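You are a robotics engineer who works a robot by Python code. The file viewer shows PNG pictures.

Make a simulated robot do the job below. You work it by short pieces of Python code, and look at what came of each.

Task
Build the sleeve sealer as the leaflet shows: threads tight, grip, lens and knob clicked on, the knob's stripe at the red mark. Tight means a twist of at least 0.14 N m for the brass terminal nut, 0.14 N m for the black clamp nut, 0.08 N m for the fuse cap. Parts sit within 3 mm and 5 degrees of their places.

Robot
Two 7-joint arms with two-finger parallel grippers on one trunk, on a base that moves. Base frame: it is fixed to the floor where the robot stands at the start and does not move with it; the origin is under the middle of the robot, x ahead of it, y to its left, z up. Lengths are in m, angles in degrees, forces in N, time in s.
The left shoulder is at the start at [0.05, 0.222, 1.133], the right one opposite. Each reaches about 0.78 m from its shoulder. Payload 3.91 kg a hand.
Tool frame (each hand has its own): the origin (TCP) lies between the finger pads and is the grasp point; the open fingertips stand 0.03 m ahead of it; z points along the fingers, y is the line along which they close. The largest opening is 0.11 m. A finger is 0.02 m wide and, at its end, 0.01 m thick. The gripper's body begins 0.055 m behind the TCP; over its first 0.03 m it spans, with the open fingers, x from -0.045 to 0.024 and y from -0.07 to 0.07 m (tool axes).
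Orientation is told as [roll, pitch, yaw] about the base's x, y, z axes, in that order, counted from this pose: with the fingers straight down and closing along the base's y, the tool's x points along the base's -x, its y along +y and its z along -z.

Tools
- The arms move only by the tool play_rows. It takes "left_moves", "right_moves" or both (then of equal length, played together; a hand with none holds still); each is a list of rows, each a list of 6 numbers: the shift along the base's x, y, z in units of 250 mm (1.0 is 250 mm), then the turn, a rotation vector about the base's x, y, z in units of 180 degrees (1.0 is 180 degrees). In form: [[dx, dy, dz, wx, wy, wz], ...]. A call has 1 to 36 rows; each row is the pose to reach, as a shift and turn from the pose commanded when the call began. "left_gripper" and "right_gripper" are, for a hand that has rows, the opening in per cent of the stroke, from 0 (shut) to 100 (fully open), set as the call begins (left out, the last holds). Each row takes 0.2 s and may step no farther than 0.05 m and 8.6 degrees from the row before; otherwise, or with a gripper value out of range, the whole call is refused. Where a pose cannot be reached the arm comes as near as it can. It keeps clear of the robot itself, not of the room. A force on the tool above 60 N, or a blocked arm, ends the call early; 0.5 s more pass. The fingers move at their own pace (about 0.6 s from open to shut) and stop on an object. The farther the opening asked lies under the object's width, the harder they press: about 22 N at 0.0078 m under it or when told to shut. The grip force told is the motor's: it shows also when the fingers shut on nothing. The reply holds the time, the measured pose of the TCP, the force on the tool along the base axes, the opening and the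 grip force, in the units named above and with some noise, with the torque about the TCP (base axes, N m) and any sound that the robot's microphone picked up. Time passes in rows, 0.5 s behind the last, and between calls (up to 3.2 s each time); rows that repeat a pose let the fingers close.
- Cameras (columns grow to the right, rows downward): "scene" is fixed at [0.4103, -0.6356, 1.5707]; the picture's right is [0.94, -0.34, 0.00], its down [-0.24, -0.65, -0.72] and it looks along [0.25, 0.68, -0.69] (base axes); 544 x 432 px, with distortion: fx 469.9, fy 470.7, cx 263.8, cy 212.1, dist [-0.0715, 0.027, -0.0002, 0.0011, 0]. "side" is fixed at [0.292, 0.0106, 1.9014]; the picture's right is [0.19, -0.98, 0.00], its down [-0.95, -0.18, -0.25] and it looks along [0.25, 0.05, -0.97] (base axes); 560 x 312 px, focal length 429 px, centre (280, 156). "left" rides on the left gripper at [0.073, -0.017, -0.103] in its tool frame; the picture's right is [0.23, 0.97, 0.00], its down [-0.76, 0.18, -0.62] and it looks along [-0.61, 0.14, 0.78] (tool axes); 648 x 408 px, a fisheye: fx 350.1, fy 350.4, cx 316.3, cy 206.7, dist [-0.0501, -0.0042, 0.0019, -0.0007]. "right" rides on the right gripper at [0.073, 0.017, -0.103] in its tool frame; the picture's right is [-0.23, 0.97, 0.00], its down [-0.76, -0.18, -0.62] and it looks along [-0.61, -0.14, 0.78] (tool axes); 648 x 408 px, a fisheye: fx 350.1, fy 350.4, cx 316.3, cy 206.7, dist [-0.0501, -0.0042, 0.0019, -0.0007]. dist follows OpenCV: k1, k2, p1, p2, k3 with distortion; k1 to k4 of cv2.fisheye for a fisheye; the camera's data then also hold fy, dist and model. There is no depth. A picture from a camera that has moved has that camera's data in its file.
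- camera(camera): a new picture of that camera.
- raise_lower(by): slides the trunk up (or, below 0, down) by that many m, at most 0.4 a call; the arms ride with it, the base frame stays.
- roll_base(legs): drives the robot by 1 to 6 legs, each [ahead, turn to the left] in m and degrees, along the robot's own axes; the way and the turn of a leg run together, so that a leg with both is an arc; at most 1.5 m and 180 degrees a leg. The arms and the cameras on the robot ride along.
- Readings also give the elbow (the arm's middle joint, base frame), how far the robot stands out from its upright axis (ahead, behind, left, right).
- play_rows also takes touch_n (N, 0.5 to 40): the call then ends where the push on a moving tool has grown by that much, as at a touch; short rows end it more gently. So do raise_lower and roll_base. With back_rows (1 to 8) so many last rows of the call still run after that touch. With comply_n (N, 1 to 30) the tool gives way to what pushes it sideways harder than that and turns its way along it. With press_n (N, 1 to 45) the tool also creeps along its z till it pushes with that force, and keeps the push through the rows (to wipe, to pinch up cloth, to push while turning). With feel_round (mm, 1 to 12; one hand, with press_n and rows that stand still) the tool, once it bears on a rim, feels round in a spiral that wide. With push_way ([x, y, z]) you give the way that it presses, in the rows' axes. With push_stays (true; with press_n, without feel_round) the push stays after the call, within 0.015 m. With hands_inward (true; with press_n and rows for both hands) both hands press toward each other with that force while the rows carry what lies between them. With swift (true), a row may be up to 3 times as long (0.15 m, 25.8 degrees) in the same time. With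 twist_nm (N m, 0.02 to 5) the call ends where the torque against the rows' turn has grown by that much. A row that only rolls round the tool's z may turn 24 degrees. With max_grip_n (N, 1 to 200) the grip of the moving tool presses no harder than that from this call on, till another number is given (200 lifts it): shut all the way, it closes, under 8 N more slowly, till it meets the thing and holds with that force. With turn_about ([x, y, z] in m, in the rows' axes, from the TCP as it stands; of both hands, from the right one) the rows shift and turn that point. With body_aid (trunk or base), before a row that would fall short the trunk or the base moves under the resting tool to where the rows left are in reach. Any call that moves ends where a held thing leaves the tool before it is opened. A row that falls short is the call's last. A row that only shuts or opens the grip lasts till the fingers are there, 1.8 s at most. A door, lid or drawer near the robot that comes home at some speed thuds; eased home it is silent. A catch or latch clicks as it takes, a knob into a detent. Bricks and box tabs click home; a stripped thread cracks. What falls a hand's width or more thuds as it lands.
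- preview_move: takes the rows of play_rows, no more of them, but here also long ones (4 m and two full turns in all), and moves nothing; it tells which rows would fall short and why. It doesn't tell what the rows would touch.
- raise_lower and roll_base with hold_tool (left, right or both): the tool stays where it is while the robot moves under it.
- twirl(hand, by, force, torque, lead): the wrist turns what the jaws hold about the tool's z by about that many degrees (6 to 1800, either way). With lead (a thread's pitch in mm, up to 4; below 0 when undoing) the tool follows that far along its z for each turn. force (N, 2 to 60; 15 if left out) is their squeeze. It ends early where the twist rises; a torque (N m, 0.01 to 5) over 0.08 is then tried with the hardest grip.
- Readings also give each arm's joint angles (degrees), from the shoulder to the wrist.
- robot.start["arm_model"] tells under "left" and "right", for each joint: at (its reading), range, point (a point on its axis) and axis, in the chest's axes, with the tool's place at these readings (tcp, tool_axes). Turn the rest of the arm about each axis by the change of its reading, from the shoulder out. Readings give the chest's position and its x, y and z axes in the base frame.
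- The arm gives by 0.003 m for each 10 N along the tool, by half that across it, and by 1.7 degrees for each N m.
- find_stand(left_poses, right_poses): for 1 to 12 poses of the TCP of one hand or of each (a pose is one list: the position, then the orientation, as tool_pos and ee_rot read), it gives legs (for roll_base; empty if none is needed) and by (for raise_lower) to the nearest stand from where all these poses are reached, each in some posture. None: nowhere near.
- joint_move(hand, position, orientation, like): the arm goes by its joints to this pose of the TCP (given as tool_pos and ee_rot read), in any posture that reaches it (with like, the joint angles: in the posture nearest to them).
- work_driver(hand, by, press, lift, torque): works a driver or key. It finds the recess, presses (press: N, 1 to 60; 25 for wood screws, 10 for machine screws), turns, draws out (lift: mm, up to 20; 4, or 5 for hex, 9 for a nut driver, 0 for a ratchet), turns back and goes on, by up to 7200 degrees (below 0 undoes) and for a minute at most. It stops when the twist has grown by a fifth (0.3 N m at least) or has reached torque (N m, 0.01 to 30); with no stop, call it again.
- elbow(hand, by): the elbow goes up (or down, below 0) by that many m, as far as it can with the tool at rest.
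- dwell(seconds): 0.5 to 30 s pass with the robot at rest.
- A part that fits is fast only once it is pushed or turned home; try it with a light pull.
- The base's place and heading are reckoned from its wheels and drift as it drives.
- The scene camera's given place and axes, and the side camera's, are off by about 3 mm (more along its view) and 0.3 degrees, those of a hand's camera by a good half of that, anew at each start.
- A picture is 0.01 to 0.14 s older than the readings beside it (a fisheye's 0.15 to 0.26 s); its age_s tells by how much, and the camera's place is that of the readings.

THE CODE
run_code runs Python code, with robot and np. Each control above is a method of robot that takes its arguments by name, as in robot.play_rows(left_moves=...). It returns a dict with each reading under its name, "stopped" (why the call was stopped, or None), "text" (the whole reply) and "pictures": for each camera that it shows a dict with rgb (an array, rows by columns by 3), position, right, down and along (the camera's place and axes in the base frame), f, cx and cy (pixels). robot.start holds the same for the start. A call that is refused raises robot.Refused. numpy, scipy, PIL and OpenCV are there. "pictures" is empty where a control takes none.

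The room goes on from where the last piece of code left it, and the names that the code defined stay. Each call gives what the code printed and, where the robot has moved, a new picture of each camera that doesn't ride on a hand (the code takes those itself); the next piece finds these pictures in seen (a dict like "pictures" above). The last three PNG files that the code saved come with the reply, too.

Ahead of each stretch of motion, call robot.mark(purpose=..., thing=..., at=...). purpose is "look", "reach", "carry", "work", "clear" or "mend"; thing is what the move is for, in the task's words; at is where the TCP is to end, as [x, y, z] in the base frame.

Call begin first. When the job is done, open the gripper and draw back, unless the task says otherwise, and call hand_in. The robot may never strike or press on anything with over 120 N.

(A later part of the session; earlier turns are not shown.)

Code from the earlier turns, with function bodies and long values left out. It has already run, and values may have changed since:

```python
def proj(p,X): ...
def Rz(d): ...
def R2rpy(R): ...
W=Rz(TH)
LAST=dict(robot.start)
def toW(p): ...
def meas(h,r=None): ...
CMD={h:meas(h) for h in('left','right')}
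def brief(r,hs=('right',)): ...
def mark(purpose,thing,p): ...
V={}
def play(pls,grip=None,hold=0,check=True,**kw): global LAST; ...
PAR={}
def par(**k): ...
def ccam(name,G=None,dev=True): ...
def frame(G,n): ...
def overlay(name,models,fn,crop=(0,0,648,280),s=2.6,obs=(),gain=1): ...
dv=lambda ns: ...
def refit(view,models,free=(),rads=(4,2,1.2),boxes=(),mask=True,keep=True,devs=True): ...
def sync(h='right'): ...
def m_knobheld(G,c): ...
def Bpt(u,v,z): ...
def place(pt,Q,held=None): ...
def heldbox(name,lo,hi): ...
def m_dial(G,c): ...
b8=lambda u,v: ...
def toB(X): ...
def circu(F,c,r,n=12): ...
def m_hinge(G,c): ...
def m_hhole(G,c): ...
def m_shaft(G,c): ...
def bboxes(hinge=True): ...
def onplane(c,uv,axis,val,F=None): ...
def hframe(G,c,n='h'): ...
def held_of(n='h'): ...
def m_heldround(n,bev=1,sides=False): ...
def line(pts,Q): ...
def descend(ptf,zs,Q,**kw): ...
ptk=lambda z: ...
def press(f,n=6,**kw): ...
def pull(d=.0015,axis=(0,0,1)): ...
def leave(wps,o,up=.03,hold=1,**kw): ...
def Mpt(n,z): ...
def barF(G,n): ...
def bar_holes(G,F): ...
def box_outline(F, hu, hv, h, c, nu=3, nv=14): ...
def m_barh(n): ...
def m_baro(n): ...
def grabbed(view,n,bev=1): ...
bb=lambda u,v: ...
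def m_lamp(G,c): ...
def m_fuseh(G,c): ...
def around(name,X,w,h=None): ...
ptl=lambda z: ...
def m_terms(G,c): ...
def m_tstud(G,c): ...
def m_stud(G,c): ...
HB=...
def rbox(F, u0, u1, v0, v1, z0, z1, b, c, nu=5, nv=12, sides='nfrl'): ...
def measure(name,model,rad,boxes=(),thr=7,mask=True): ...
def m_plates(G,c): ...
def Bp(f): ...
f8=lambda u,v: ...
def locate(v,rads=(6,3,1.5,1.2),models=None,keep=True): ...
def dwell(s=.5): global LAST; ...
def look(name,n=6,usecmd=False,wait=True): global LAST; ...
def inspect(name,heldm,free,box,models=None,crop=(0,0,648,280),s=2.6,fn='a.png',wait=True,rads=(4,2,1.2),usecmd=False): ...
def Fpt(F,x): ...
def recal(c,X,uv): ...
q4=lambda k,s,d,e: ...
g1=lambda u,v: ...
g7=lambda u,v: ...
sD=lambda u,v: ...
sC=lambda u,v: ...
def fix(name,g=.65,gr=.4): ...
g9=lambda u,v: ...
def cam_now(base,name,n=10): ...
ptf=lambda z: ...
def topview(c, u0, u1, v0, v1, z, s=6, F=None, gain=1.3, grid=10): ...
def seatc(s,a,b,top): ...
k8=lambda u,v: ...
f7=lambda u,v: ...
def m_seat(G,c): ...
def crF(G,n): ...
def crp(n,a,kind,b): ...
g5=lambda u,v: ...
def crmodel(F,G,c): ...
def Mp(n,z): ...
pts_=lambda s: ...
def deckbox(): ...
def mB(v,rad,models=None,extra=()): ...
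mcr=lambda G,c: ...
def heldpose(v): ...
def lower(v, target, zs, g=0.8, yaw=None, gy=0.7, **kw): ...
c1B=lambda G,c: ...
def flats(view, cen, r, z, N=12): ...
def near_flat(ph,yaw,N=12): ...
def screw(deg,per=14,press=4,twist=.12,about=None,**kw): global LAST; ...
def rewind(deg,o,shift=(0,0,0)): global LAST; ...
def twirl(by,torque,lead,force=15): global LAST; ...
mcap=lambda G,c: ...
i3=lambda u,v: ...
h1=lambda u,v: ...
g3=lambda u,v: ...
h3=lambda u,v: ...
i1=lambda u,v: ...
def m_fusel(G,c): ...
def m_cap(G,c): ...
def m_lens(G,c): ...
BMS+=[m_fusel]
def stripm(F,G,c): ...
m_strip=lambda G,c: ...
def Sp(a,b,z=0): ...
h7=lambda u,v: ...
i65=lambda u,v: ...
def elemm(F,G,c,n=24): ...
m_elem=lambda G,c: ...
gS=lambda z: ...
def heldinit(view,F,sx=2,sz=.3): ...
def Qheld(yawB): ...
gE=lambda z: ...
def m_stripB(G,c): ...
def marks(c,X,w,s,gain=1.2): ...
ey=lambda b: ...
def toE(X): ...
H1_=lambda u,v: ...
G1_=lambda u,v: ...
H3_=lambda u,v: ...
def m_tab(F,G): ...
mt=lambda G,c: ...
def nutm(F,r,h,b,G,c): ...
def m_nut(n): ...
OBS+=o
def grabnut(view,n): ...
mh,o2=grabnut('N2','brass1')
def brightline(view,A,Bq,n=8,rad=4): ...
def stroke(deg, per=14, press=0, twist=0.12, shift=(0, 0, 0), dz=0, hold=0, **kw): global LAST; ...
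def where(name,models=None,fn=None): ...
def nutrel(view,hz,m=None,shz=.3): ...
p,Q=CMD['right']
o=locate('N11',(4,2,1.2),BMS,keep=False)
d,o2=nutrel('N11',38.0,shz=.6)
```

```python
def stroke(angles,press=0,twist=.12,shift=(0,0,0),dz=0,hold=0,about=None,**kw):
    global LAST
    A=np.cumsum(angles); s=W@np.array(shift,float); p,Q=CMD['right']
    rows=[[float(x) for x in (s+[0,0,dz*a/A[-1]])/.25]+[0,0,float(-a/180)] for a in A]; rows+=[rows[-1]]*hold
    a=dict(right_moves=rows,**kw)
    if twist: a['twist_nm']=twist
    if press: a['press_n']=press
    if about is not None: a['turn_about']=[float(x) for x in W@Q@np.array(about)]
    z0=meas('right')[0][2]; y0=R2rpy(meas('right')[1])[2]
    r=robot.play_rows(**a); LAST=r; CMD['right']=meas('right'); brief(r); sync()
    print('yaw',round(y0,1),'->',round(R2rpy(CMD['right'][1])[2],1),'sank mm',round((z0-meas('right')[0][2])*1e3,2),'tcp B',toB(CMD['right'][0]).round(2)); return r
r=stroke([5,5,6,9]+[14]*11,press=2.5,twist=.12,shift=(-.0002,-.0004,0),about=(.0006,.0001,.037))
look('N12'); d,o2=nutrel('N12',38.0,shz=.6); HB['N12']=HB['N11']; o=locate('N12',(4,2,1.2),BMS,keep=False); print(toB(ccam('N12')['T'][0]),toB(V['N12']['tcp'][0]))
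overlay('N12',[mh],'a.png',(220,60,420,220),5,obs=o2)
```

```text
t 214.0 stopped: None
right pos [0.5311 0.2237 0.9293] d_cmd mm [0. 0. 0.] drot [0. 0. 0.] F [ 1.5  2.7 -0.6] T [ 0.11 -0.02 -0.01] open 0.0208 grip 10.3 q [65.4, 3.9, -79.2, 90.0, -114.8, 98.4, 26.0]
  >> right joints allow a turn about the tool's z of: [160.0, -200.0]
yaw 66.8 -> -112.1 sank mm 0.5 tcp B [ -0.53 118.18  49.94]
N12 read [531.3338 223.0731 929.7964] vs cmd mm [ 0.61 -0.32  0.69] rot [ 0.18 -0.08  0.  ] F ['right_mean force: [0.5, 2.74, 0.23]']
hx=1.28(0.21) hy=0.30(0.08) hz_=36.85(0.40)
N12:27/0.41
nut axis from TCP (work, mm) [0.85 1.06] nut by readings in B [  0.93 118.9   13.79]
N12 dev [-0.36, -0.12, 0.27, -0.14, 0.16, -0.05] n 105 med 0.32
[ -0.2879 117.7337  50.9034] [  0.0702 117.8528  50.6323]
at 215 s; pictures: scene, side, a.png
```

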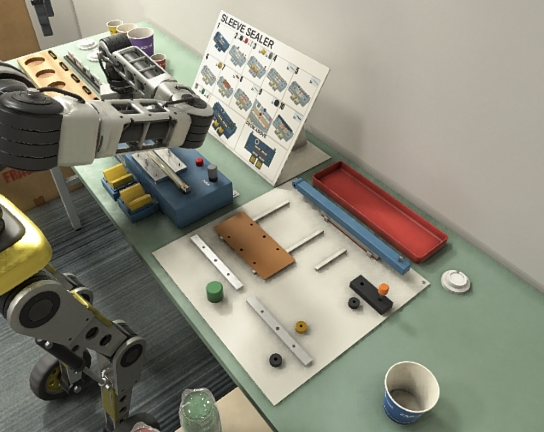

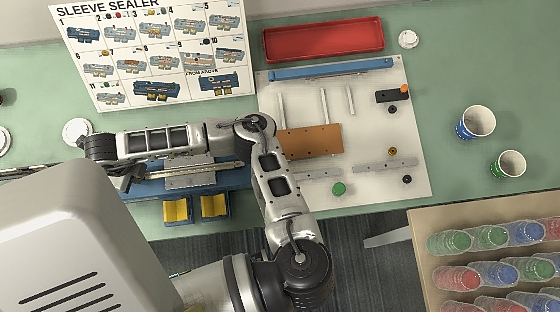

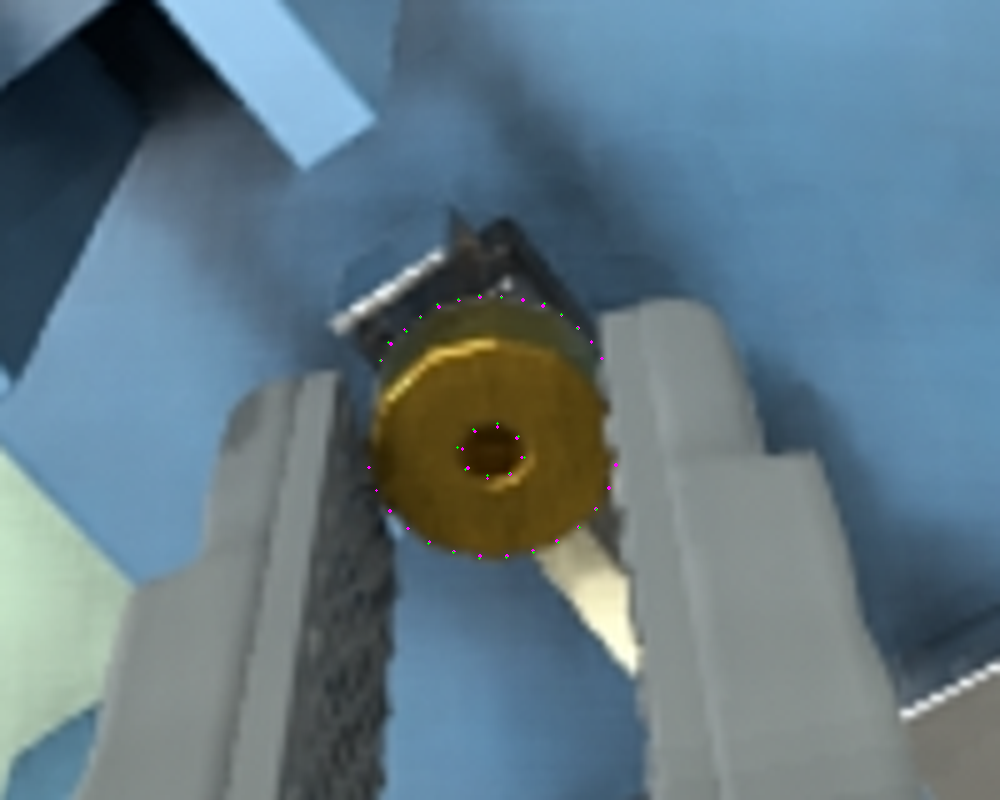

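```python
r=rewind(180,.027,shift=(0,.0002,.0015))
look('N13'); d,o2=nutrel('N13',39.3,shz=.4); print(toB(V['N13']['tcp'][0]))
overlay('N13',[mh],'a.png',(220,60,420,220),5,obs=o2)
```

```text
t 217.4 stopped: None
right pos [0.5301 0.2217 0.9298] d_cmd mm [0. 0. 0.] drot [0. 0. 0.] F [ 0.2 -0.5 -0.8] T [ 0.    0.01 -0.03] open 0.0267 grip 0.1 q [78.3, 5.1, -93.6, 90.6, -101.9, 85.4, -149.9]
  >> right joints allow a turn about the tool's z of: [340.0, -20.0]
N13 read [530.1878 222.4402 929.9028] vs cmd mm [-0.22  0.13 -0.04] rot [-0.01  0.02 -0.37] F ['right_mean force: [0.23, -0.12, 0.29]']
hx=-0.67(0.17) hy=0.27(0.06) hz_=38.99(0.30)
N13:36/0.38
nut axis from TCP (work, mm) [0.13 0.89] nut by readings in B [ -0.94 118.12  11.76]
[ -1.08   117.2276  50.7387]
at 218 s; pictures: scene, side, a.png
```

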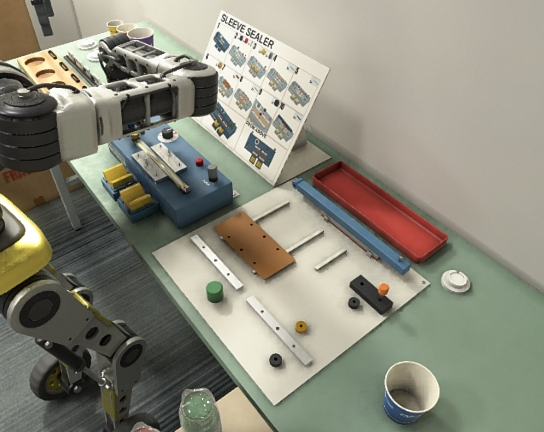

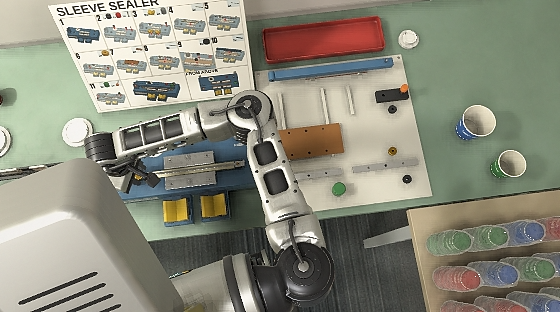

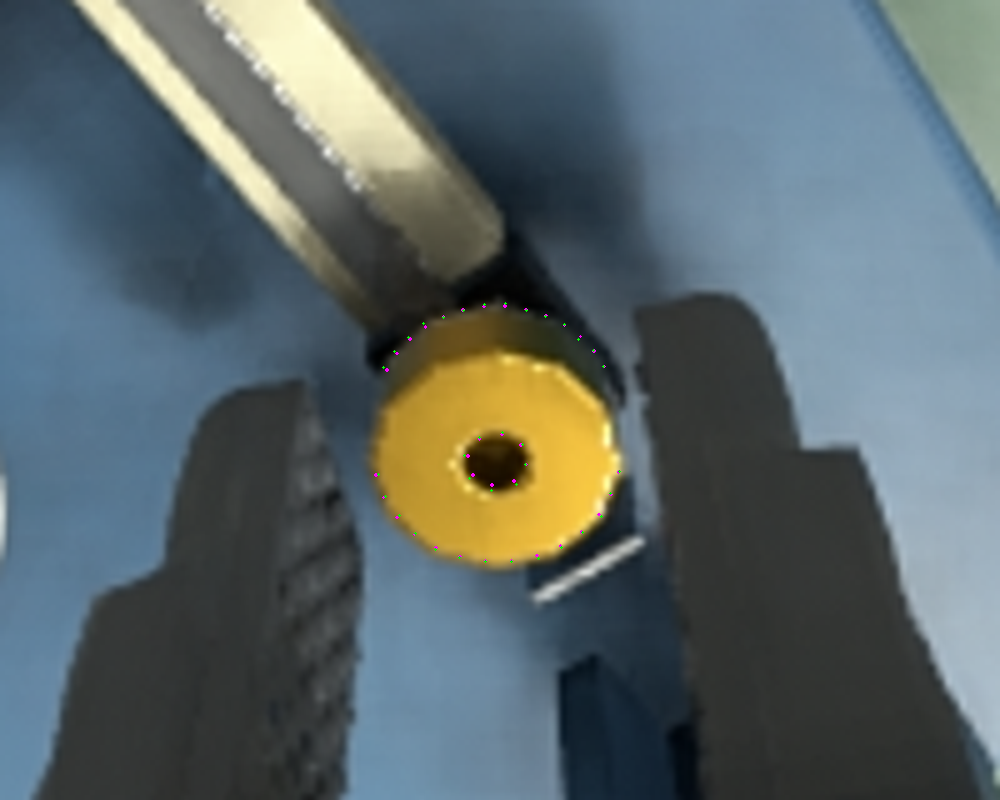

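```python
def nudge(d,**kw):
    p,Q=CMD['right']; return play({'right':[(p+np.array(d)*1e-3,Q)]},check=False,**kw)
r=nudge((0,.6,1.2))
look('N14'); b=toB(V['N14']['tcp'][0]); print(b); d,o2=nutrel('N14',b[2]-12.2,shz=.3)
```

```text
t 218.4 stopped: None
right pos [0.5305 0.2243 0.9325] d_cmd mm [0.1 1.4 1.4] drot [-0.02 -0.   -0.44] F [-0.1  0.4  0.4] T [-0.02 -0.02  0.03] open 0.0267 grip 0.0 q [78.4, 4.9, -93.4, 90.4, -101.8, 85.5, -149.7]
  >> right joints allow a turn about the tool's z of: [340.0, -20.0]
N14 read [530.9925 223.9507 931.6169] vs cmd mm [0.59 1.04 0.48] rot [ 0.02  0.03 -0.37] F ['right_mean force: [0.26, -0.03, 0.31]']
[ -0.2652 118.7327  52.4528]
hx=0.52(0.14) hy=0.46(0.06) hz_=40.15(0.25)
N14:34/0.43
nut axis from TCP (work, mm) [-0.51 -0.12] nut by readings in B [ -0.77 118.62  12.3 ]
at 219 s; pictures: scene, side
```

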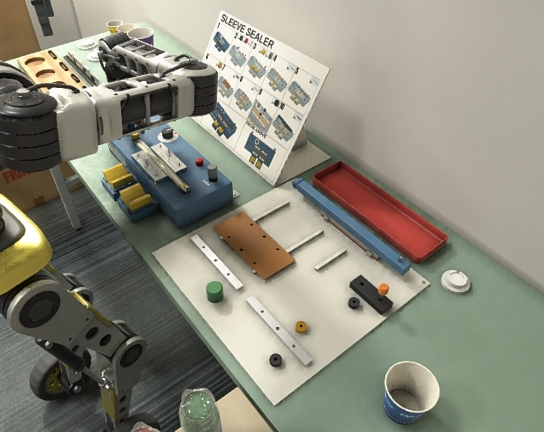

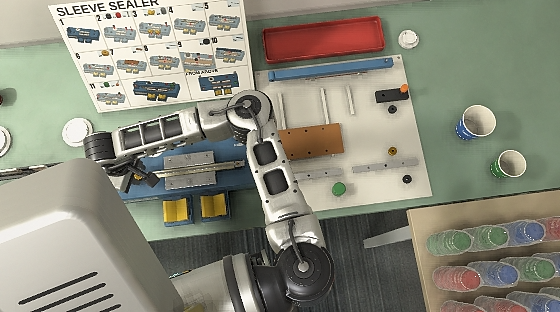

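```python
r=play({'right':[CMD['right']]*2},{'right':0},check=False,max_grip_n=12)
if 0.0200<r['right_opening']<0.0215:
    r=stroke([8,12]+[15]*20,press=0,twist=.1,dz=-.0011,about=(.0003,.0001,.037))
    look('N15'); b=toB(V['N15']['tcp'][0]); print(b); d,o2=nutrel('N15',40.1,shz=.3)
    overlay('N15',[mh],'a.png',(220,60,420,220),5,obs=o2)
```

```text
t 219.9 stopped: None
right pos [0.5306 0.2244 0.9326] d_cmd mm [0.2 1.5 1.5] drot [-0.02 -0.   -0.44] F [-0.2 -0.   0.4] T [ 0.01 -0.03  0.06] open 0.0206 grip 11.2 q [78.4, 4.9, -93.4, 90.4, -101.8, 85.5, -149.7]
  >> left_mean force: [0.29, 0.23, -0.11]
  >> right_mean force: [-0.25, 0.18, 0.05]
  >> right joints allow a turn about the tool's z of: [340.0, -20.0]
t 224.7 stopped: None
right pos [0.5306 0.2244 0.932 ] d_cmd mm [0. 0. 0.] drot [0. 0. 0.] F [2.3 2.1 0.7] T [ 0.02 -0.07  0.05] open 0.0206 grip 10.6 q [58.7, 2.2, -71.7, 90.3, -122.7, 104.5, 162.7]
  >> right joints allow a turn about the tool's z of: [20.0, -340.0]
yaw 67.8 -> 107.9 sank mm 0.6 tcp B [ -0.51 118.25  52.68]
N15 read [531.5673 222.9441 931.9763] vs cmd mm [ 0.81 -0.53  0.13] rot [-0.07  0.09 -0.13] F ['right_mean force: [1.74, 2.24, 0.05]']
[  0.3029 117.7222  52.8122]
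hx=0.30(0.15) hy=0.32(0.09) hz_=39.99(0.26)
N15:26/0.42
nut axis from TCP (work, mm) [-0.1  -0.38] nut by readings in B [  0.2  117.34  12.82]
at 225 s; pictures: scene, side, a.png
```

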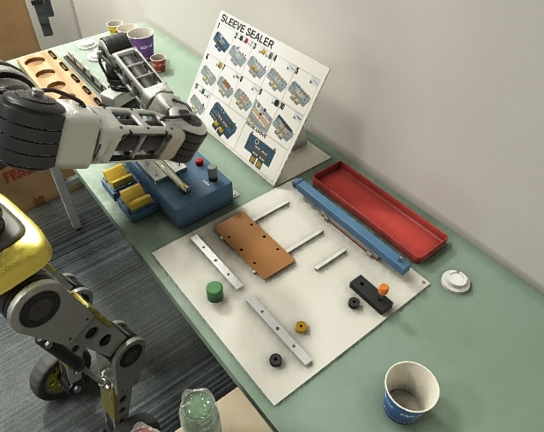

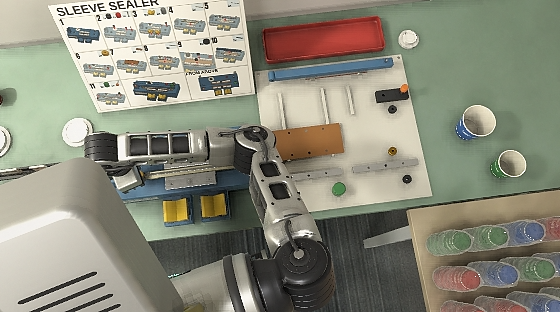

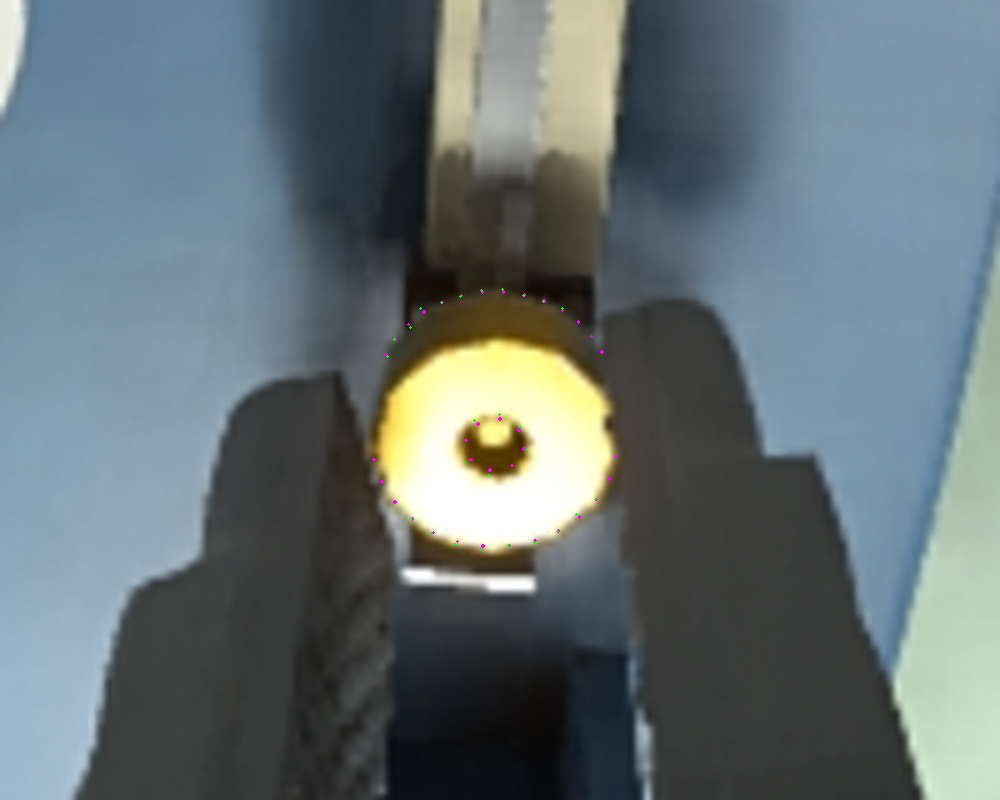

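```python
HB['N15']=HB['N11']; o=locate('N15',(4,2,1.2),[m_plates,m_dial,m_stud,m_hinge],keep=False); print(toB(ccam('N15')['T'][0]))
overlay('N15',[m_plates,m_dial,m_stud,m_hinge,m_terms,m_tstud],'a.png',(0,0,648,280),2.6,obs=o)
def nutB(G,c):
    F=frame(G,'B'); return nutm((F[0]+F[1]@np.array([G['qu'],G['qv'],G['qz']]),F[1]),G['nr'],G['nh'],G['nb'],G,c)
for vw in ['N8','N9','N12','N15']:
    par(qu=(0,.15),qv=(118.1,.15),qz=(13,2)); o=refit(vw,[nutB],['qu','qv','qz'],rads=(3,1.5,1.2),mask=1,keep=False,devs=False)
print({k:PAR[k] for k in ['nr','nh','nb','nhr','ht']})
```

```text
N15 dev [-1.14, -0.29, 1.55, -0.11, -0.03, -0.43] n 57 med 0.17
[ -0.8437 117.4355  54.3655]
qu=0.04(0.07) qv=118.22(0.13) qz=12.98(0.26)
N8:28/0.38
qu=-0.01(0.10) qv=118.31(0.12) qz=13.29(0.26)
N9:26/0.43
qu=0.14(0.09) qv=118.24(0.12) qz=13.05(0.27)
N12:27/0.47
qu=-0.21(0.08) qv=117.97(0.14) qz=12.81(0.28)
N15:22/0.49
{'nr': 10.702650368513615, 'nh': 12.400973275334911, 'nb': 3.7169156117129973, 'nhr': 2.5437291414389054, 'ht': 9.390433669740448}
at 225 s; pictures: a.png
```

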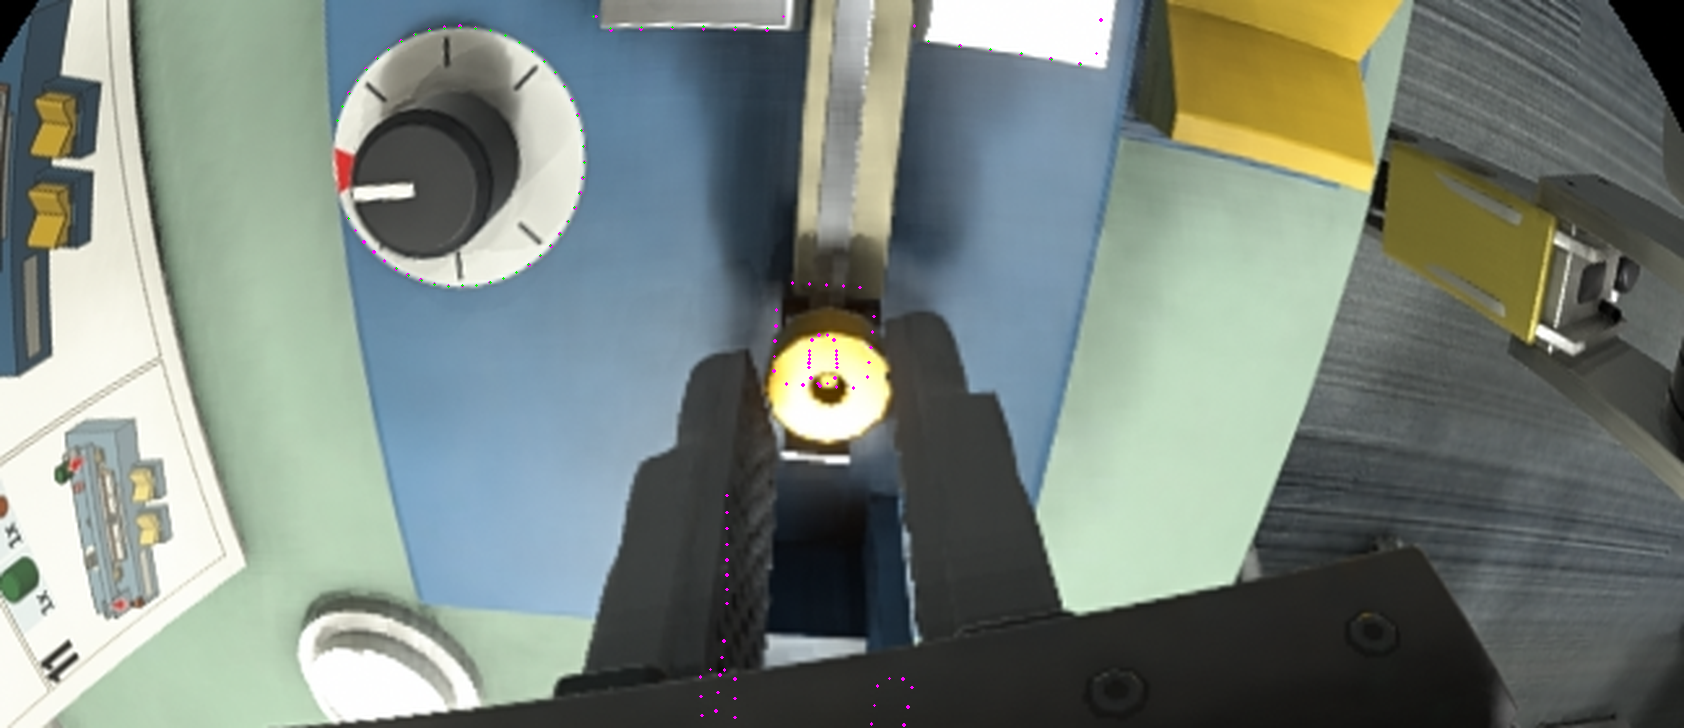

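```python
r=rewind(330,.027,shift=(.0003,.0006,0))
look('N16'); b=toB(V['N16']['tcp'][0]); print(b); d,o2=nutrel('N16',b[2]-11.7,shz=.3)
def tabnut(vw):
    # height of the nut relative to the tab's top edge, both in this one picture
    c=ccam(vw,dev=False); o=[]
    for k in dv([vw]): PAR[k]=0
    ob=brightline(vw,Bpt(3,133.8,19.8),Bpt(6,133.8,19.8),5,5); P_=np.array([onplane(c,q[:2],2,19.8) for q in ob]); 
    d,_=nutrel(vw,39,shz=.01); p,Q=c['T']; top=p+d+np.array([0,0,.0124]); uv=proj(c,top)[0]
    dvv=P_[:,1].mean()-133.8; X=onplane(c,uv,1,118.1+dvv); print(vw,'tab dv',dvv.round(2),P_[:,1].std().round(2),'nut top',X.round(2)); return X
for vw in ['N10','N11','N13','N14','N15','N16']: tabnut(vw)
d,o2=nutrel('N16',b[2]-11.7,shz=.3); overlay('N16',[mh],'a.png',(220,60,420,220),5,obs=o2)
```

```text
t 229.7 stopped: None
right pos [0.532  0.2236 0.9324] d_cmd mm [0. 0. 0.] drot [0. 0. 0.] F [ 0.4 -0.2  0.6] T [ 0.04 -0.03 -0.01] open 0.0268 grip 0.0 q [82.3, 4.3, -98.2, 89.9, -97.7, 81.1, -159.5]
  >> right joints allow a turn about the tool's z of: [350.0, -10.0]
N16 read [531.7165 223.6046 932.2444] vs cmd mm [ 0.36 -0.02  0.76] rot [ 0.05 -0.03 -0.33] F ['right_mean force: [0.02, -0.12, 0.13]']
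[  0.4565 118.3818  53.0803]
hx=0.32(0.14) hy=-0.50(0.07) hz_=41.12(0.26)
N16:35/0.45
nut axis from TCP (work, mm) [ 0.38 -0.28] nut by readings in B [  0.84 118.1   11.96]
hx=0.31(0.05) hy=1.35(0.06) hz_=39.00(0.01)
N10:36/0.45
nut axis from TCP (work, mm) [-1.26  0.29] nut by readings in B [  0.47 117.64  12.99]
N10 tab dv 0.82 0.07 nut top [  1.38 118.92  22.59]
hx=0.34(0.06) hy=0.24(0.08) hz_=39.00(0.01)
N11:26/0.43
nut axis from TCP (work, mm) [-0.36 -0.29] nut by readings in B [ -0.24 118.72  12.25]
N11 tab dv 1.58 0.08 nut top [  0.46 119.68  22.53]
hx=-0.68(0.05) hy=0.26(0.06) hz_=39.00(0.01)
N13:36/0.39
nut axis from TCP (work, mm) [0.14 0.9 ] nut by readings in B [ -0.93 118.13  11.74]
N13 tab dv 0.71 0.09 nut top [ -0.46 118.81  22.7 ]
hx=1.11(0.05) hy=0.55(0.06) hz_=39.00(0.01)
N14:36/0.36
nut axis from TCP (work, mm) [-0.81 -0.63] nut by readings in B [ -1.08 118.11  13.45]
N14 tab dv 1.47 0.12 nut top [ -0.07 119.57  22.68]
hx=0.79(0.06) hy=0.44(0.08) hz_=39.00(0.01)
N15:26/0.34
nut axis from TCP (work, mm) [-0.07 -0.88] nut by readings in B [  0.23 116.84  13.81]
N15 tab dv 1.18 0.16 nut top [  0.02 119.28  21.8 ]
hx=1.38(0.05) hy=-0.27(0.06) hz_=39.00(0.01)
N16:33/0.26
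nut axis from TCP (work, mm) [-0.05 -1.28] nut by readings in B [  0.4  117.11  14.08]
N16 tab dv 1.45 0.08 nut top [  1.54 119.55  21.63]
hx=0.32(0.14) hy=-0.50(0.07) hz_=41.12(0.26)
N16:35/0.45
nut axis from TCP (work, mm) [ 0.38 -0.28] nut by readings in B [  0.84 118.1   11.96]
at 230 s; pictures: scene, side, a.png
```

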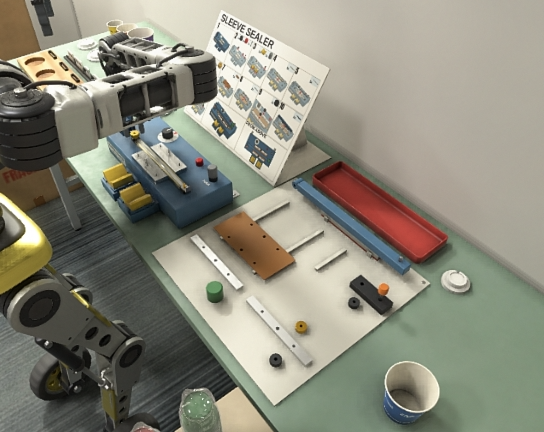

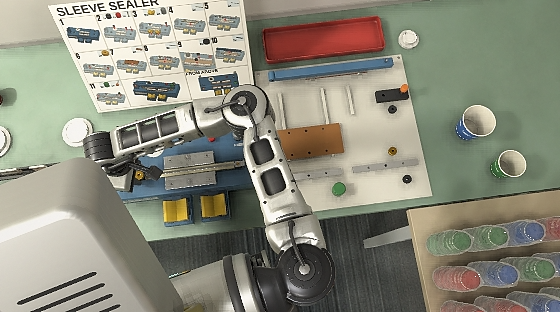

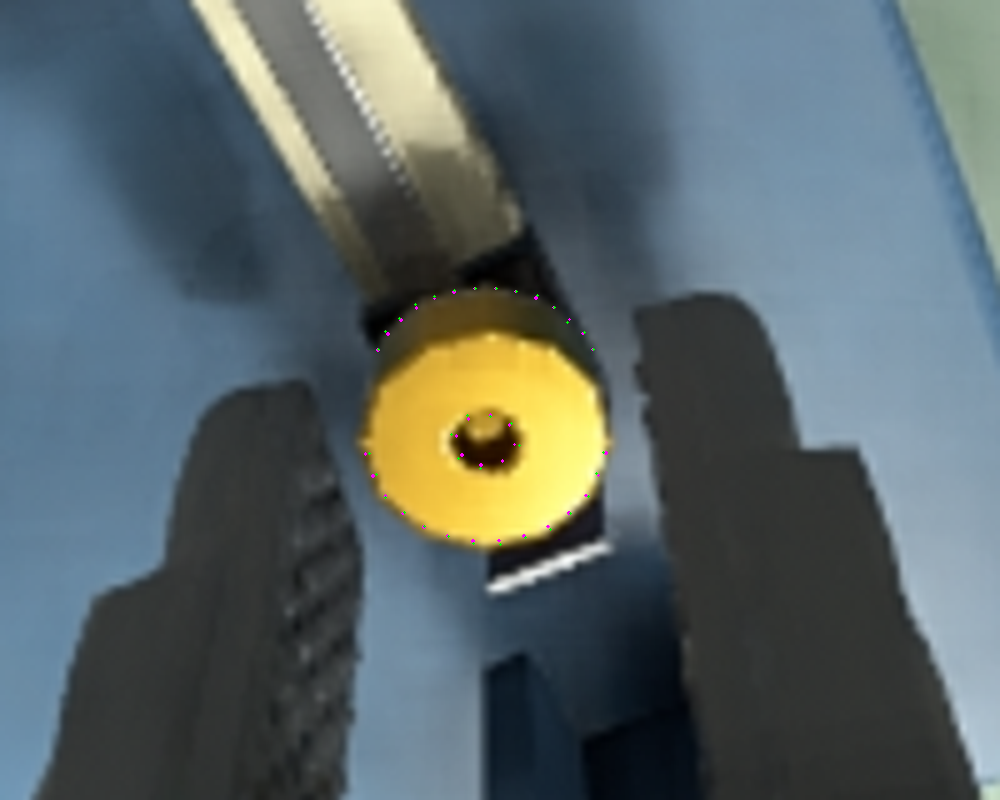

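```python
p,Q=CMD['right']; d=np.array([.0005,0,-.0006])
r=play({'right':[(p+d,Q)]*2},{'right':0},check=False,max_grip_n=12); sync(); z=toB(CMD['right'][0]); print(z)
if 0.0200<r['right_opening']<0.0215 and z[2]>51.2:
    r=stroke([8,12]+[14]*22,press=0,twist=.1,dz=-.0010,about=(.0003,.0001,.037))
    look('N17'); b=toB(V['N17']['tcp'][0]); print(b); d,o2=nutrel('N17',40.1,shz=.3)
    overlay('N17',[mh],'a.png',(220,60,420,220),5,obs=o2); tabnut('N17')
```

```text
t 231.1 stopped: None
right pos [0.531  0.2239 0.9311] d_cmd mm [-0.9  0.2  0.2] drot [ 0.19  0.06 -0.33] F [-1.   1.6  0.2] T [0.07 0.07 0.02] open 0.0208 grip 10.6 q [82.2, 4.4, -98.2, 89.8, -97.7, 81.0, -159.6]
  >> right joints allow a turn about the tool's z of: [350.0, -10.0]
[ -0.3422 118.1801  51.4603]
t 236.3 stopped: None
right pos [0.5311 0.2238 0.9318] d_cmd mm [0. 0. 0.] drot [0. 0. 0.] F [-0.3 -1.6  0.7] T [-0.06  0.01  0.02] open 0.0209 grip 10.3 q [59.8, 2.4, -73.2, 89.9, -121.4, 103.3, 161.4]
  >> right joints allow a turn about the tool's z of: [20.0, -340.0]
yaw 78.0 -> 109.7 sank mm -0.7 tcp B [  0.02 118.66  51.95]
N17 read [531.5733 223.9967 931.093 ] vs cmd mm [ 0.3   0.12 -0.03] rot [ 0.22  0.34 -0.03] F ['right_mean force: [-0.07, -3.43, 1.03]']
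[  0.3159 118.7749  51.9289]
hx=1.06(0.15) hy=0.17(0.09) hz_=39.84(0.27)
N17:26/0.46
nut axis from TCP (work, mm) [ 0.11 -0.96] nut by readings in B [  0.42 117.81  12.09]
hx=1.47(0.06) hy=0.21(0.09) hz_=39.00(0.01)
N17:27/0.44
nut axis from TCP (work, mm) [ 0.21 -1.36] nut by readings in B [  0.52 117.41  12.93]
N17 tab dv 1.61 0.1 nut top [  0.23 119.71  21.16]
at 237 s; pictures: scene, side, a.png
```

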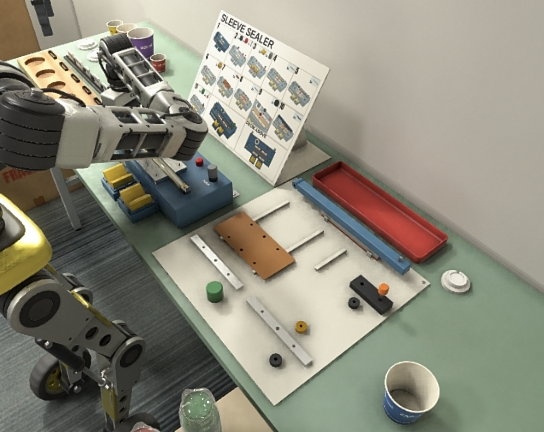

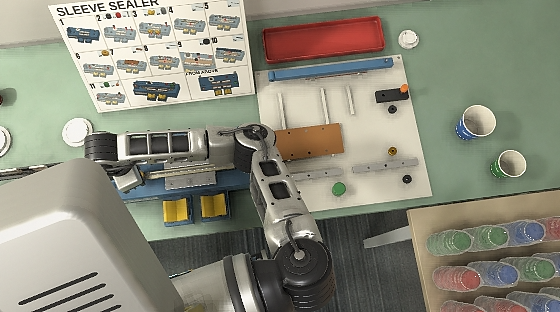

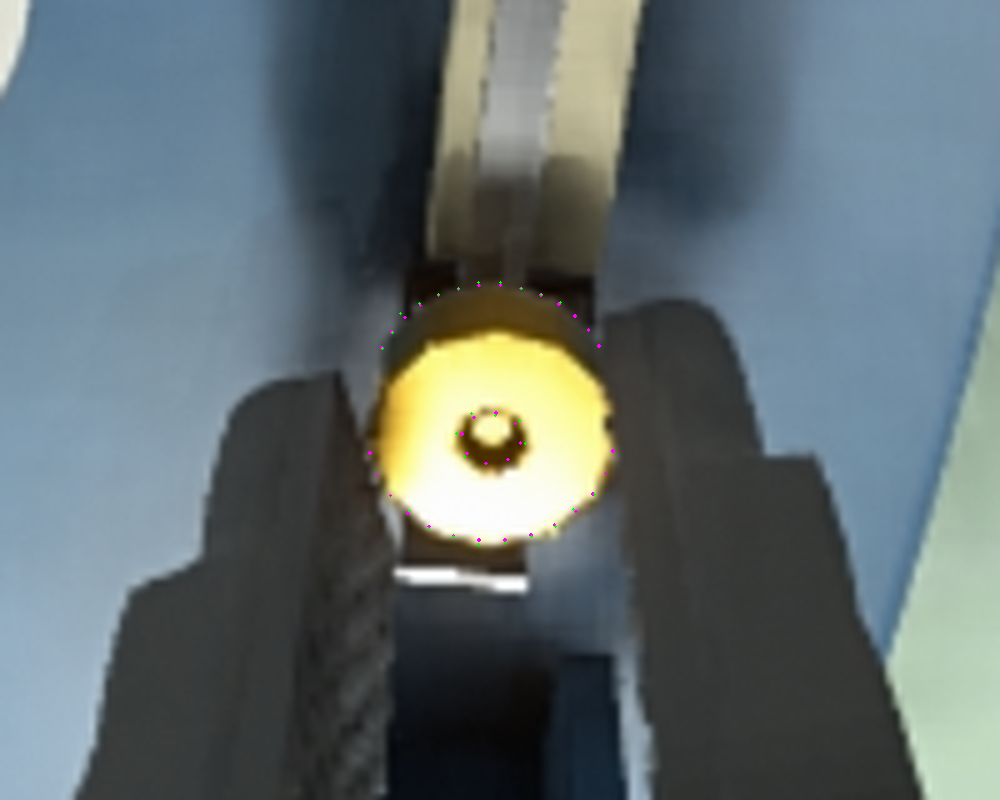

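```python
r=rewind(330,.027,shift=(0,-.0002,.0003))
look('N18'); b=toB(V['N18']['tcp'][0]); print(b); d,o2=nutrel('N18',40.2,shz=.3)
if abs(PAR['hx']-.6)<1.0 and abs(PAR['hy']-.2)<1.1 and 51.0<b[2]<53:
    r=play({'right':[CMD['right']]*2},{'right':0},check=False,max_grip_n=12)
    if 0.0200<r['right_opening']<0.0215:
        r=stroke([8]+[12]*26,press=0,twist=.09,dz=-.0007,about=(np.clip(PAR['hx']-.6,-1,1)*1e-3,.0001,.037))
        look('N19'); b=toB(V['N19']['tcp'][0]); print(b); d,o2=nutrel('N19',40.1,shz=.3)
        overlay('N19',[mh],'a.png',(220,60,420,220),5,obs=o2); tabnut('N19')
```

```text
t 240.9 stopped: None
right pos [0.5311 0.2239 0.931 ] d_cmd mm [0. 0. 0.] drot [0. 0. 0.] F [-0.2  0.1 -0.3] T [0.03 0.   0.02] open 0.0271 grip 0.1 q [82.6, 4.2, -98.8, 89.7, -97.5, 80.5, -161.4]
  >> right joints allow a turn about the tool's z of: [350.0, -10.0]
N18 read [531.6014 223.393  930.3244] vs cmd mm [ 0.35 -0.    0.2 ] rot [ 0.04 -0.04 -0.19] F ['right_mean force: [0.08, 0.08, 0.41]']
[  0.34   118.1709  51.1603]
hx=0.76(0.15) hy=0.66(0.07) hz_=40.15(0.26)
N18:34/0.61
nut axis from TCP (work, mm) [-0.73 -0.53] nut by readings in B [ -0.39 117.65  11.01]
t 242.4 stopped: None
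right pos [0.5309 0.2244 0.931 ] d_cmd mm [-0.4  1.   0.9] drot [-0.02 -0.08 -0.18] F [-0.5 -0.5  0. ] T [ 0.02  0.02 -0.01] open 0.0206 grip 10.8 q [82.6, 4.1, -98.8, 89.6, -97.5, 80.6, -161.2]
  >> left_mean force: [0.09, -0.02, 0.16]
  >> right_mean force: [-0.15, -0.08, 0.12]
  >> right joints allow a turn about the tool's z of: [350.0, -10.0]
t 243.7 stopped: stopped in row 4 (right hand): the torque grew by the amount asked; the commanded pose is now the measured one
right pos [0.5309 0.2225 0.9302] d_cmd mm [0. 0. 0.] drot [0. 0. 0.] F [-1.1 -2.8  0. ] T [-0.08  0.07  0.  ] open 0.0207 grip 10.5 q [81.1, 4.4, -97.0, 89.9, -98.7, 82.5, -133.8]
  >> right joints allow a turn about the tool's z of: [320.0, -30.0]
  >> stopped in row 4 (right hand): the torque grew by the amount asked; the commanded pose is now the measured one
yaw 79.8 -> 52.3 sank mm 0.8 tcp B [ -0.8  117.34  50.9 ]
N19 read [530.4751 222.5948 930.0592] vs cmd mm [ 0.01  0.04 -0.01] rot [-0.  0.  0.] F ['right_mean force: [-0.76, -3.57, 0.03]']
[ -0.7916 117.3803  50.8951]
hx=-0.98(0.15) hy=0.14(0.08) hz_=39.62(0.26)
N19:29/0.42
nut axis from TCP (work, mm) [0.41 0.69] nut by readings in B [ -0.37 118.07  11.27]
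hx=-0.68(0.05) hy=0.23(0.07) hz_=39.00(0.01)
N19:28/0.36
nut axis from TCP (work, mm) [0.15 0.51] nut by readings in B [ -0.64 117.89  11.89]
N19 tab dv 1.8 0.08 nut top [  1.8  119.9   18.66]
at 244 s; pictures: scene, side, a.png
```

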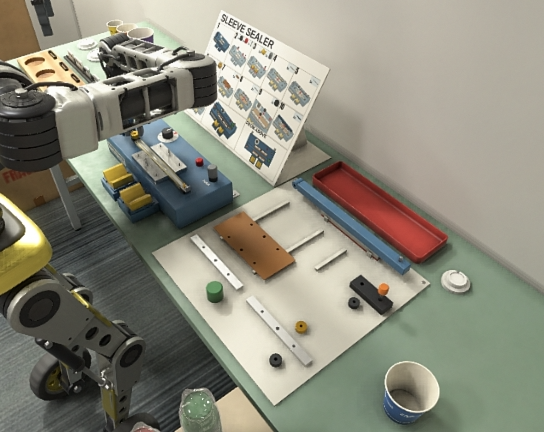

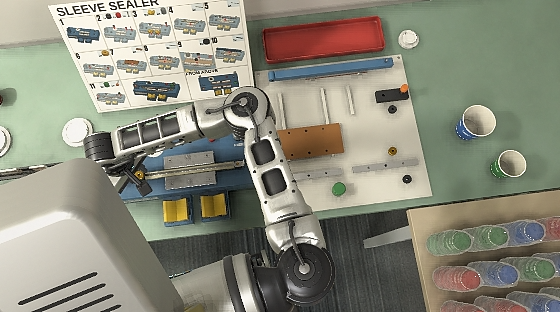

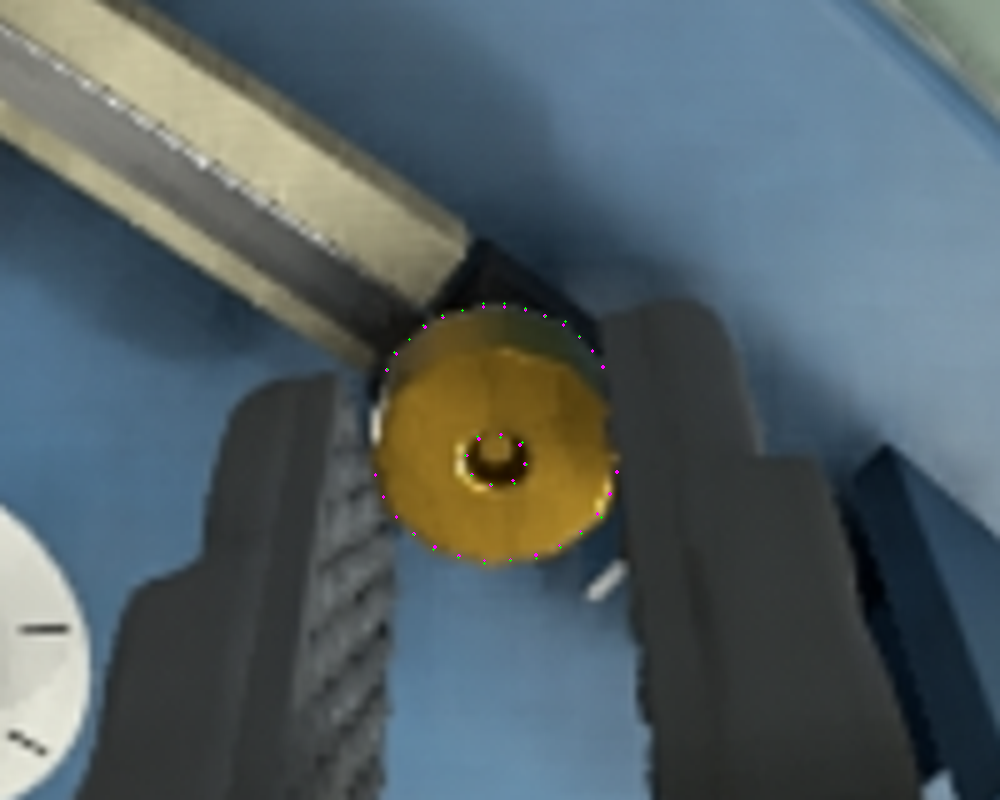

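```python
p,Q=CMD['right']; mark('mend','brass terminal nut',p+[0,0,.001])
d=np.array([.0007,.0006,.0012])
pl=[(p,Q),(p+d*.3,Rz(6)@Q),(p+d*.7,Rz(14)@Q),(p+d,Rz(22)@Q),(p+d,Rz(30)@Q)]
r=play({'right':pl},{'right':.027},check=False)
look('N20'); b=toB(V['N20']['tcp'][0]); print(b); d,o2=nutrel('N20',41,shz=.3)
overlay('N20',[mh],'a.png',(220,60,420,220),5,obs=o2); tabnut('N20')
for vw in ['N10','N13','N16','N18','N20']:
    c=ccam(vw); d,_=nutrel(vw,40,shz=.01); p_,Q_=c['T']; print(vw,'ray to nut top in tool x at hz=40:',round(PAR['hx'],2))
```

```text
t 246.0 stopped: None
right pos [0.531  0.2248 0.9311] d_cmd mm [-0.2  1.7 -0.2] drot [0.38 0.11 0.1 ] F [-0.3 -0.  -0.4] T [ 0.01 -0.03 -0.05] open 0.0265 grip 0.0 q [82.4, 4.0, -98.2, 89.6, -97.6, 81.2, -163.9]
  >> right joints allow a turn about the tool's z of: [350.0, 0.0]
N20 read [531.0282 225.0257 930.9431] vs cmd mm [-0.14  1.87 -0.32] rot [0.37 0.1  0.18] F ['right_mean force: [-0.26, -0.13, 0.46]']
[ -0.2223 119.8074  51.779 ]
hx=1.49(0.14) hy=0.08(0.07) hz_=40.92(0.26)
N20:33/0.48
nut axis from TCP (work, mm) [-0.32 -1.4 ] nut by readings in B [ -0.55 118.41  10.85]
hx=-1.52(0.09) hy=0.29(0.09) hz_=39.00(0.01)
N20:14/0.20
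nut axis from TCP (work, mm) [-0.14  1.61] nut by readings in B [ -0.35 121.42  12.78]
N20 tab dv 1.83 0.11 nut top [ -0.88 119.93  27.92]
hx=-0.13(0.06) hy=1.25(0.06) hz_=40.00(0.01)
N10:35/0.49
nut axis from TCP (work, mm) [-0.99  0.65] nut by readings in B [  0.74 118.    11.99]
N10 ray to nut top in tool x at hz=40: -0.13
hx=-1.20(0.06) hy=0.18(0.06) hz_=40.00(0.01)
N13:36/0.40
nut axis from TCP (work, mm) [0.41 1.36] nut by readings in B [ -0.66 118.58  10.75]
N13 ray to nut top in tool x at hz=40: -1.2
hx=0.86(0.05) hy=-0.35(0.06) hz_=40.00(0.01)
N16:35/0.37
nut axis from TCP (work, mm) [ 0.14 -0.78] nut by readings in B [  0.59 117.6   13.08]
N16 ray to nut top in tool x at hz=40: 0.86
hx=0.89(0.06) hy=0.68(0.06) hz_=40.00(0.01)
N18:33/0.61
nut axis from TCP (work, mm) [-0.78 -0.66] nut by readings in B [ -0.44 117.52  11.16]
N18 ray to nut top in tool x at hz=40: 0.89
hx=2.01(0.05) hy=0.05(0.07) hz_=40.00(0.01)
N20:33/0.39
nut axis from TCP (work, mm) [-0.36 -1.92] nut by readings in B [ -0.59 117.89  11.78]
N20 ray to nut top in tool x at hz=40: 2.01
at 247 s; pictures: scene, side, a.png
```

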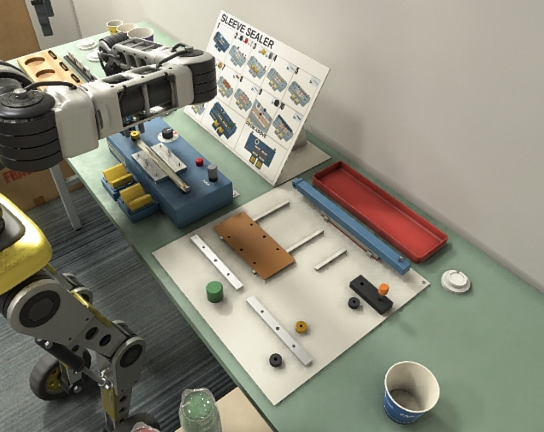

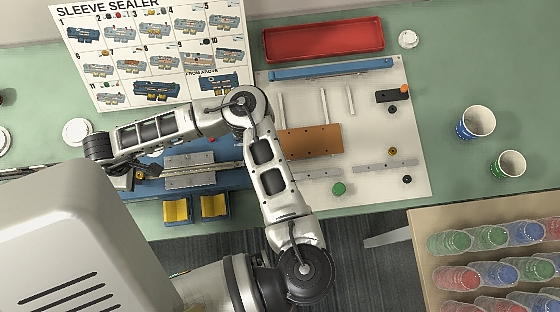

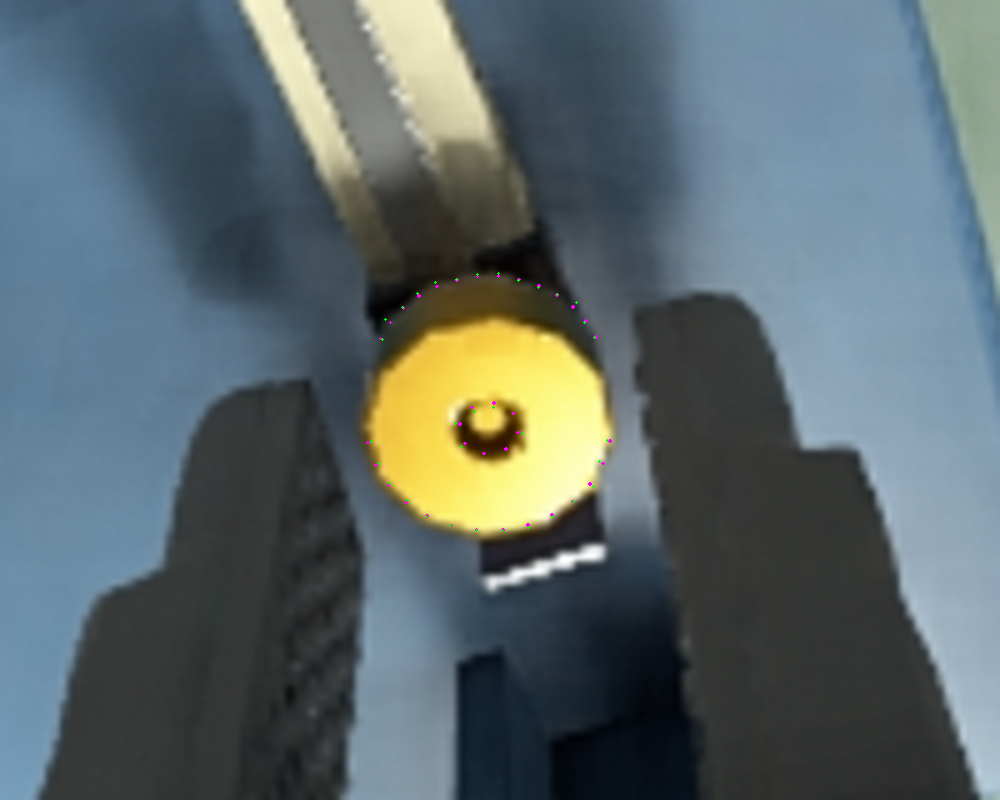

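```python
p,Q=CMD['right']; mark('work','brass terminal nut',p)
r=nudge((-.1,-.8,.5)); look('N21'); b=toB(V['N21']['tcp'][0]); print(b); d,o2=nutrel('N21',b[2]-11,shz=.3)
if abs(PAR['hx']-.6)<1.0 and abs(PAR['hy']-.2)<1.1 and 51.6<b[2]<53:
    r=play({'right':[CMD['right']]*2},{'right':0},check=False,max_grip_n=12)
    if 0.0200<r['right_opening']<0.0215:
        r=stroke([8,8,5,5,6]+[12]*25,press=0,twist=.09,dz=-.0003,about=(np.clip(PAR['hx']-.6,-1,1)*1e-3,.0001,.037))
        look('N22'); b=toB(V['N22']['tcp'][0]); print(b); d,o2=nutrel('N22',41,shz=.3)
        overlay('N22',[mh],'a.png',(220,60,420,220),5,obs=o2)
```

```text
t 246.9 stopped: None
right pos [0.5317 0.2248 0.9314] d_cmd mm [ 0.6  2.4 -0.4] drot [0.38 0.11 0.1 ] F [-0.4  0.8 -0.1] T [ 0.01 -0.    0.  ] open 0.0265 grip 0.1 q [82.5, 4.2, -98.1, 89.6, -97.5, 81.3, -163.9]
  >> right joints allow a turn about the tool's z of: [350.0, 0.0]
N21 read [532.0273 224.4749 931.6806] vs cmd mm [ 0.96  2.12 -0.09] rot [0.35 0.05 0.17] F ['right_mean force: [0.08, -0.36, -0.15]']
[  0.773  119.25    52.5165]
hx=1.42(0.14) hy=0.83(0.07) hz_=41.47(0.26)
N21:34/0.46
nut axis from TCP (work, mm) [-1.03 -1.24] nut by readings in B [ -0.26 118.02  11.05]
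t 248.4 stopped: None
right pos [0.5309 0.225  0.9317] d_cmd mm [-0.1  2.7 -0.1] drot [0.36 0.01 0.2 ] F [0.3 0.5 0.1] T [0.   0.   0.01] open 0.0209 grip 11.1 q [82.5, 4.3, -98.1, 89.9, -97.6, 81.3, -163.7]
  >> left_mean force: [-0.17, -0.06, -0.02]
  >> right_mean force: [-0.28, 0.16, -0.23]
  >> right joints allow a turn about the tool's z of: [350.0, 0.0]
t 252.4 stopped: stopped in row 18 (right hand): the held thing left the tool; the commanded pose is now the measured one
right pos [0.5325 0.2213 0.9323] d_cmd mm [0. 0. 0.] drot [0. 0. 0.] F [ 0.8 -1.2  0.8] T [ 0.03 -0.05  0.01] open 0.0 grip 4.4 q [74.4, 5.2, -89.5, 90.1, -105.5, 89.2, 3.0]
  >> right joints allow a turn about the tool's z of: [180.0, -170.0]
  >> stopped in row 18 (right hand): the held thing left the tool; the commanded pose is now the measured one
yaw 82.5 -> -86.0 sank mm -0.6 tcp B [  0.84 115.25  52.31]
N22 read [532.2462 220.4195 931.4942] vs cmd mm [ 0.12 -0.05  0.02] rot [0.08 0.03 0.08] F ['right_mean force: [-0.16, 0.35, 0.02]']
[  0.9649 115.1932  52.3301]
hx=-0.96(0.15) hy=-1.54(0.23) hz_=40.99(0.30)
N22:7/0.14
nut axis from TCP (work, mm) [-1.52 -1.08] nut by readings in B [ -0.56 114.12  11.35]
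at 253 s; pictures: scene, side, a.png
```

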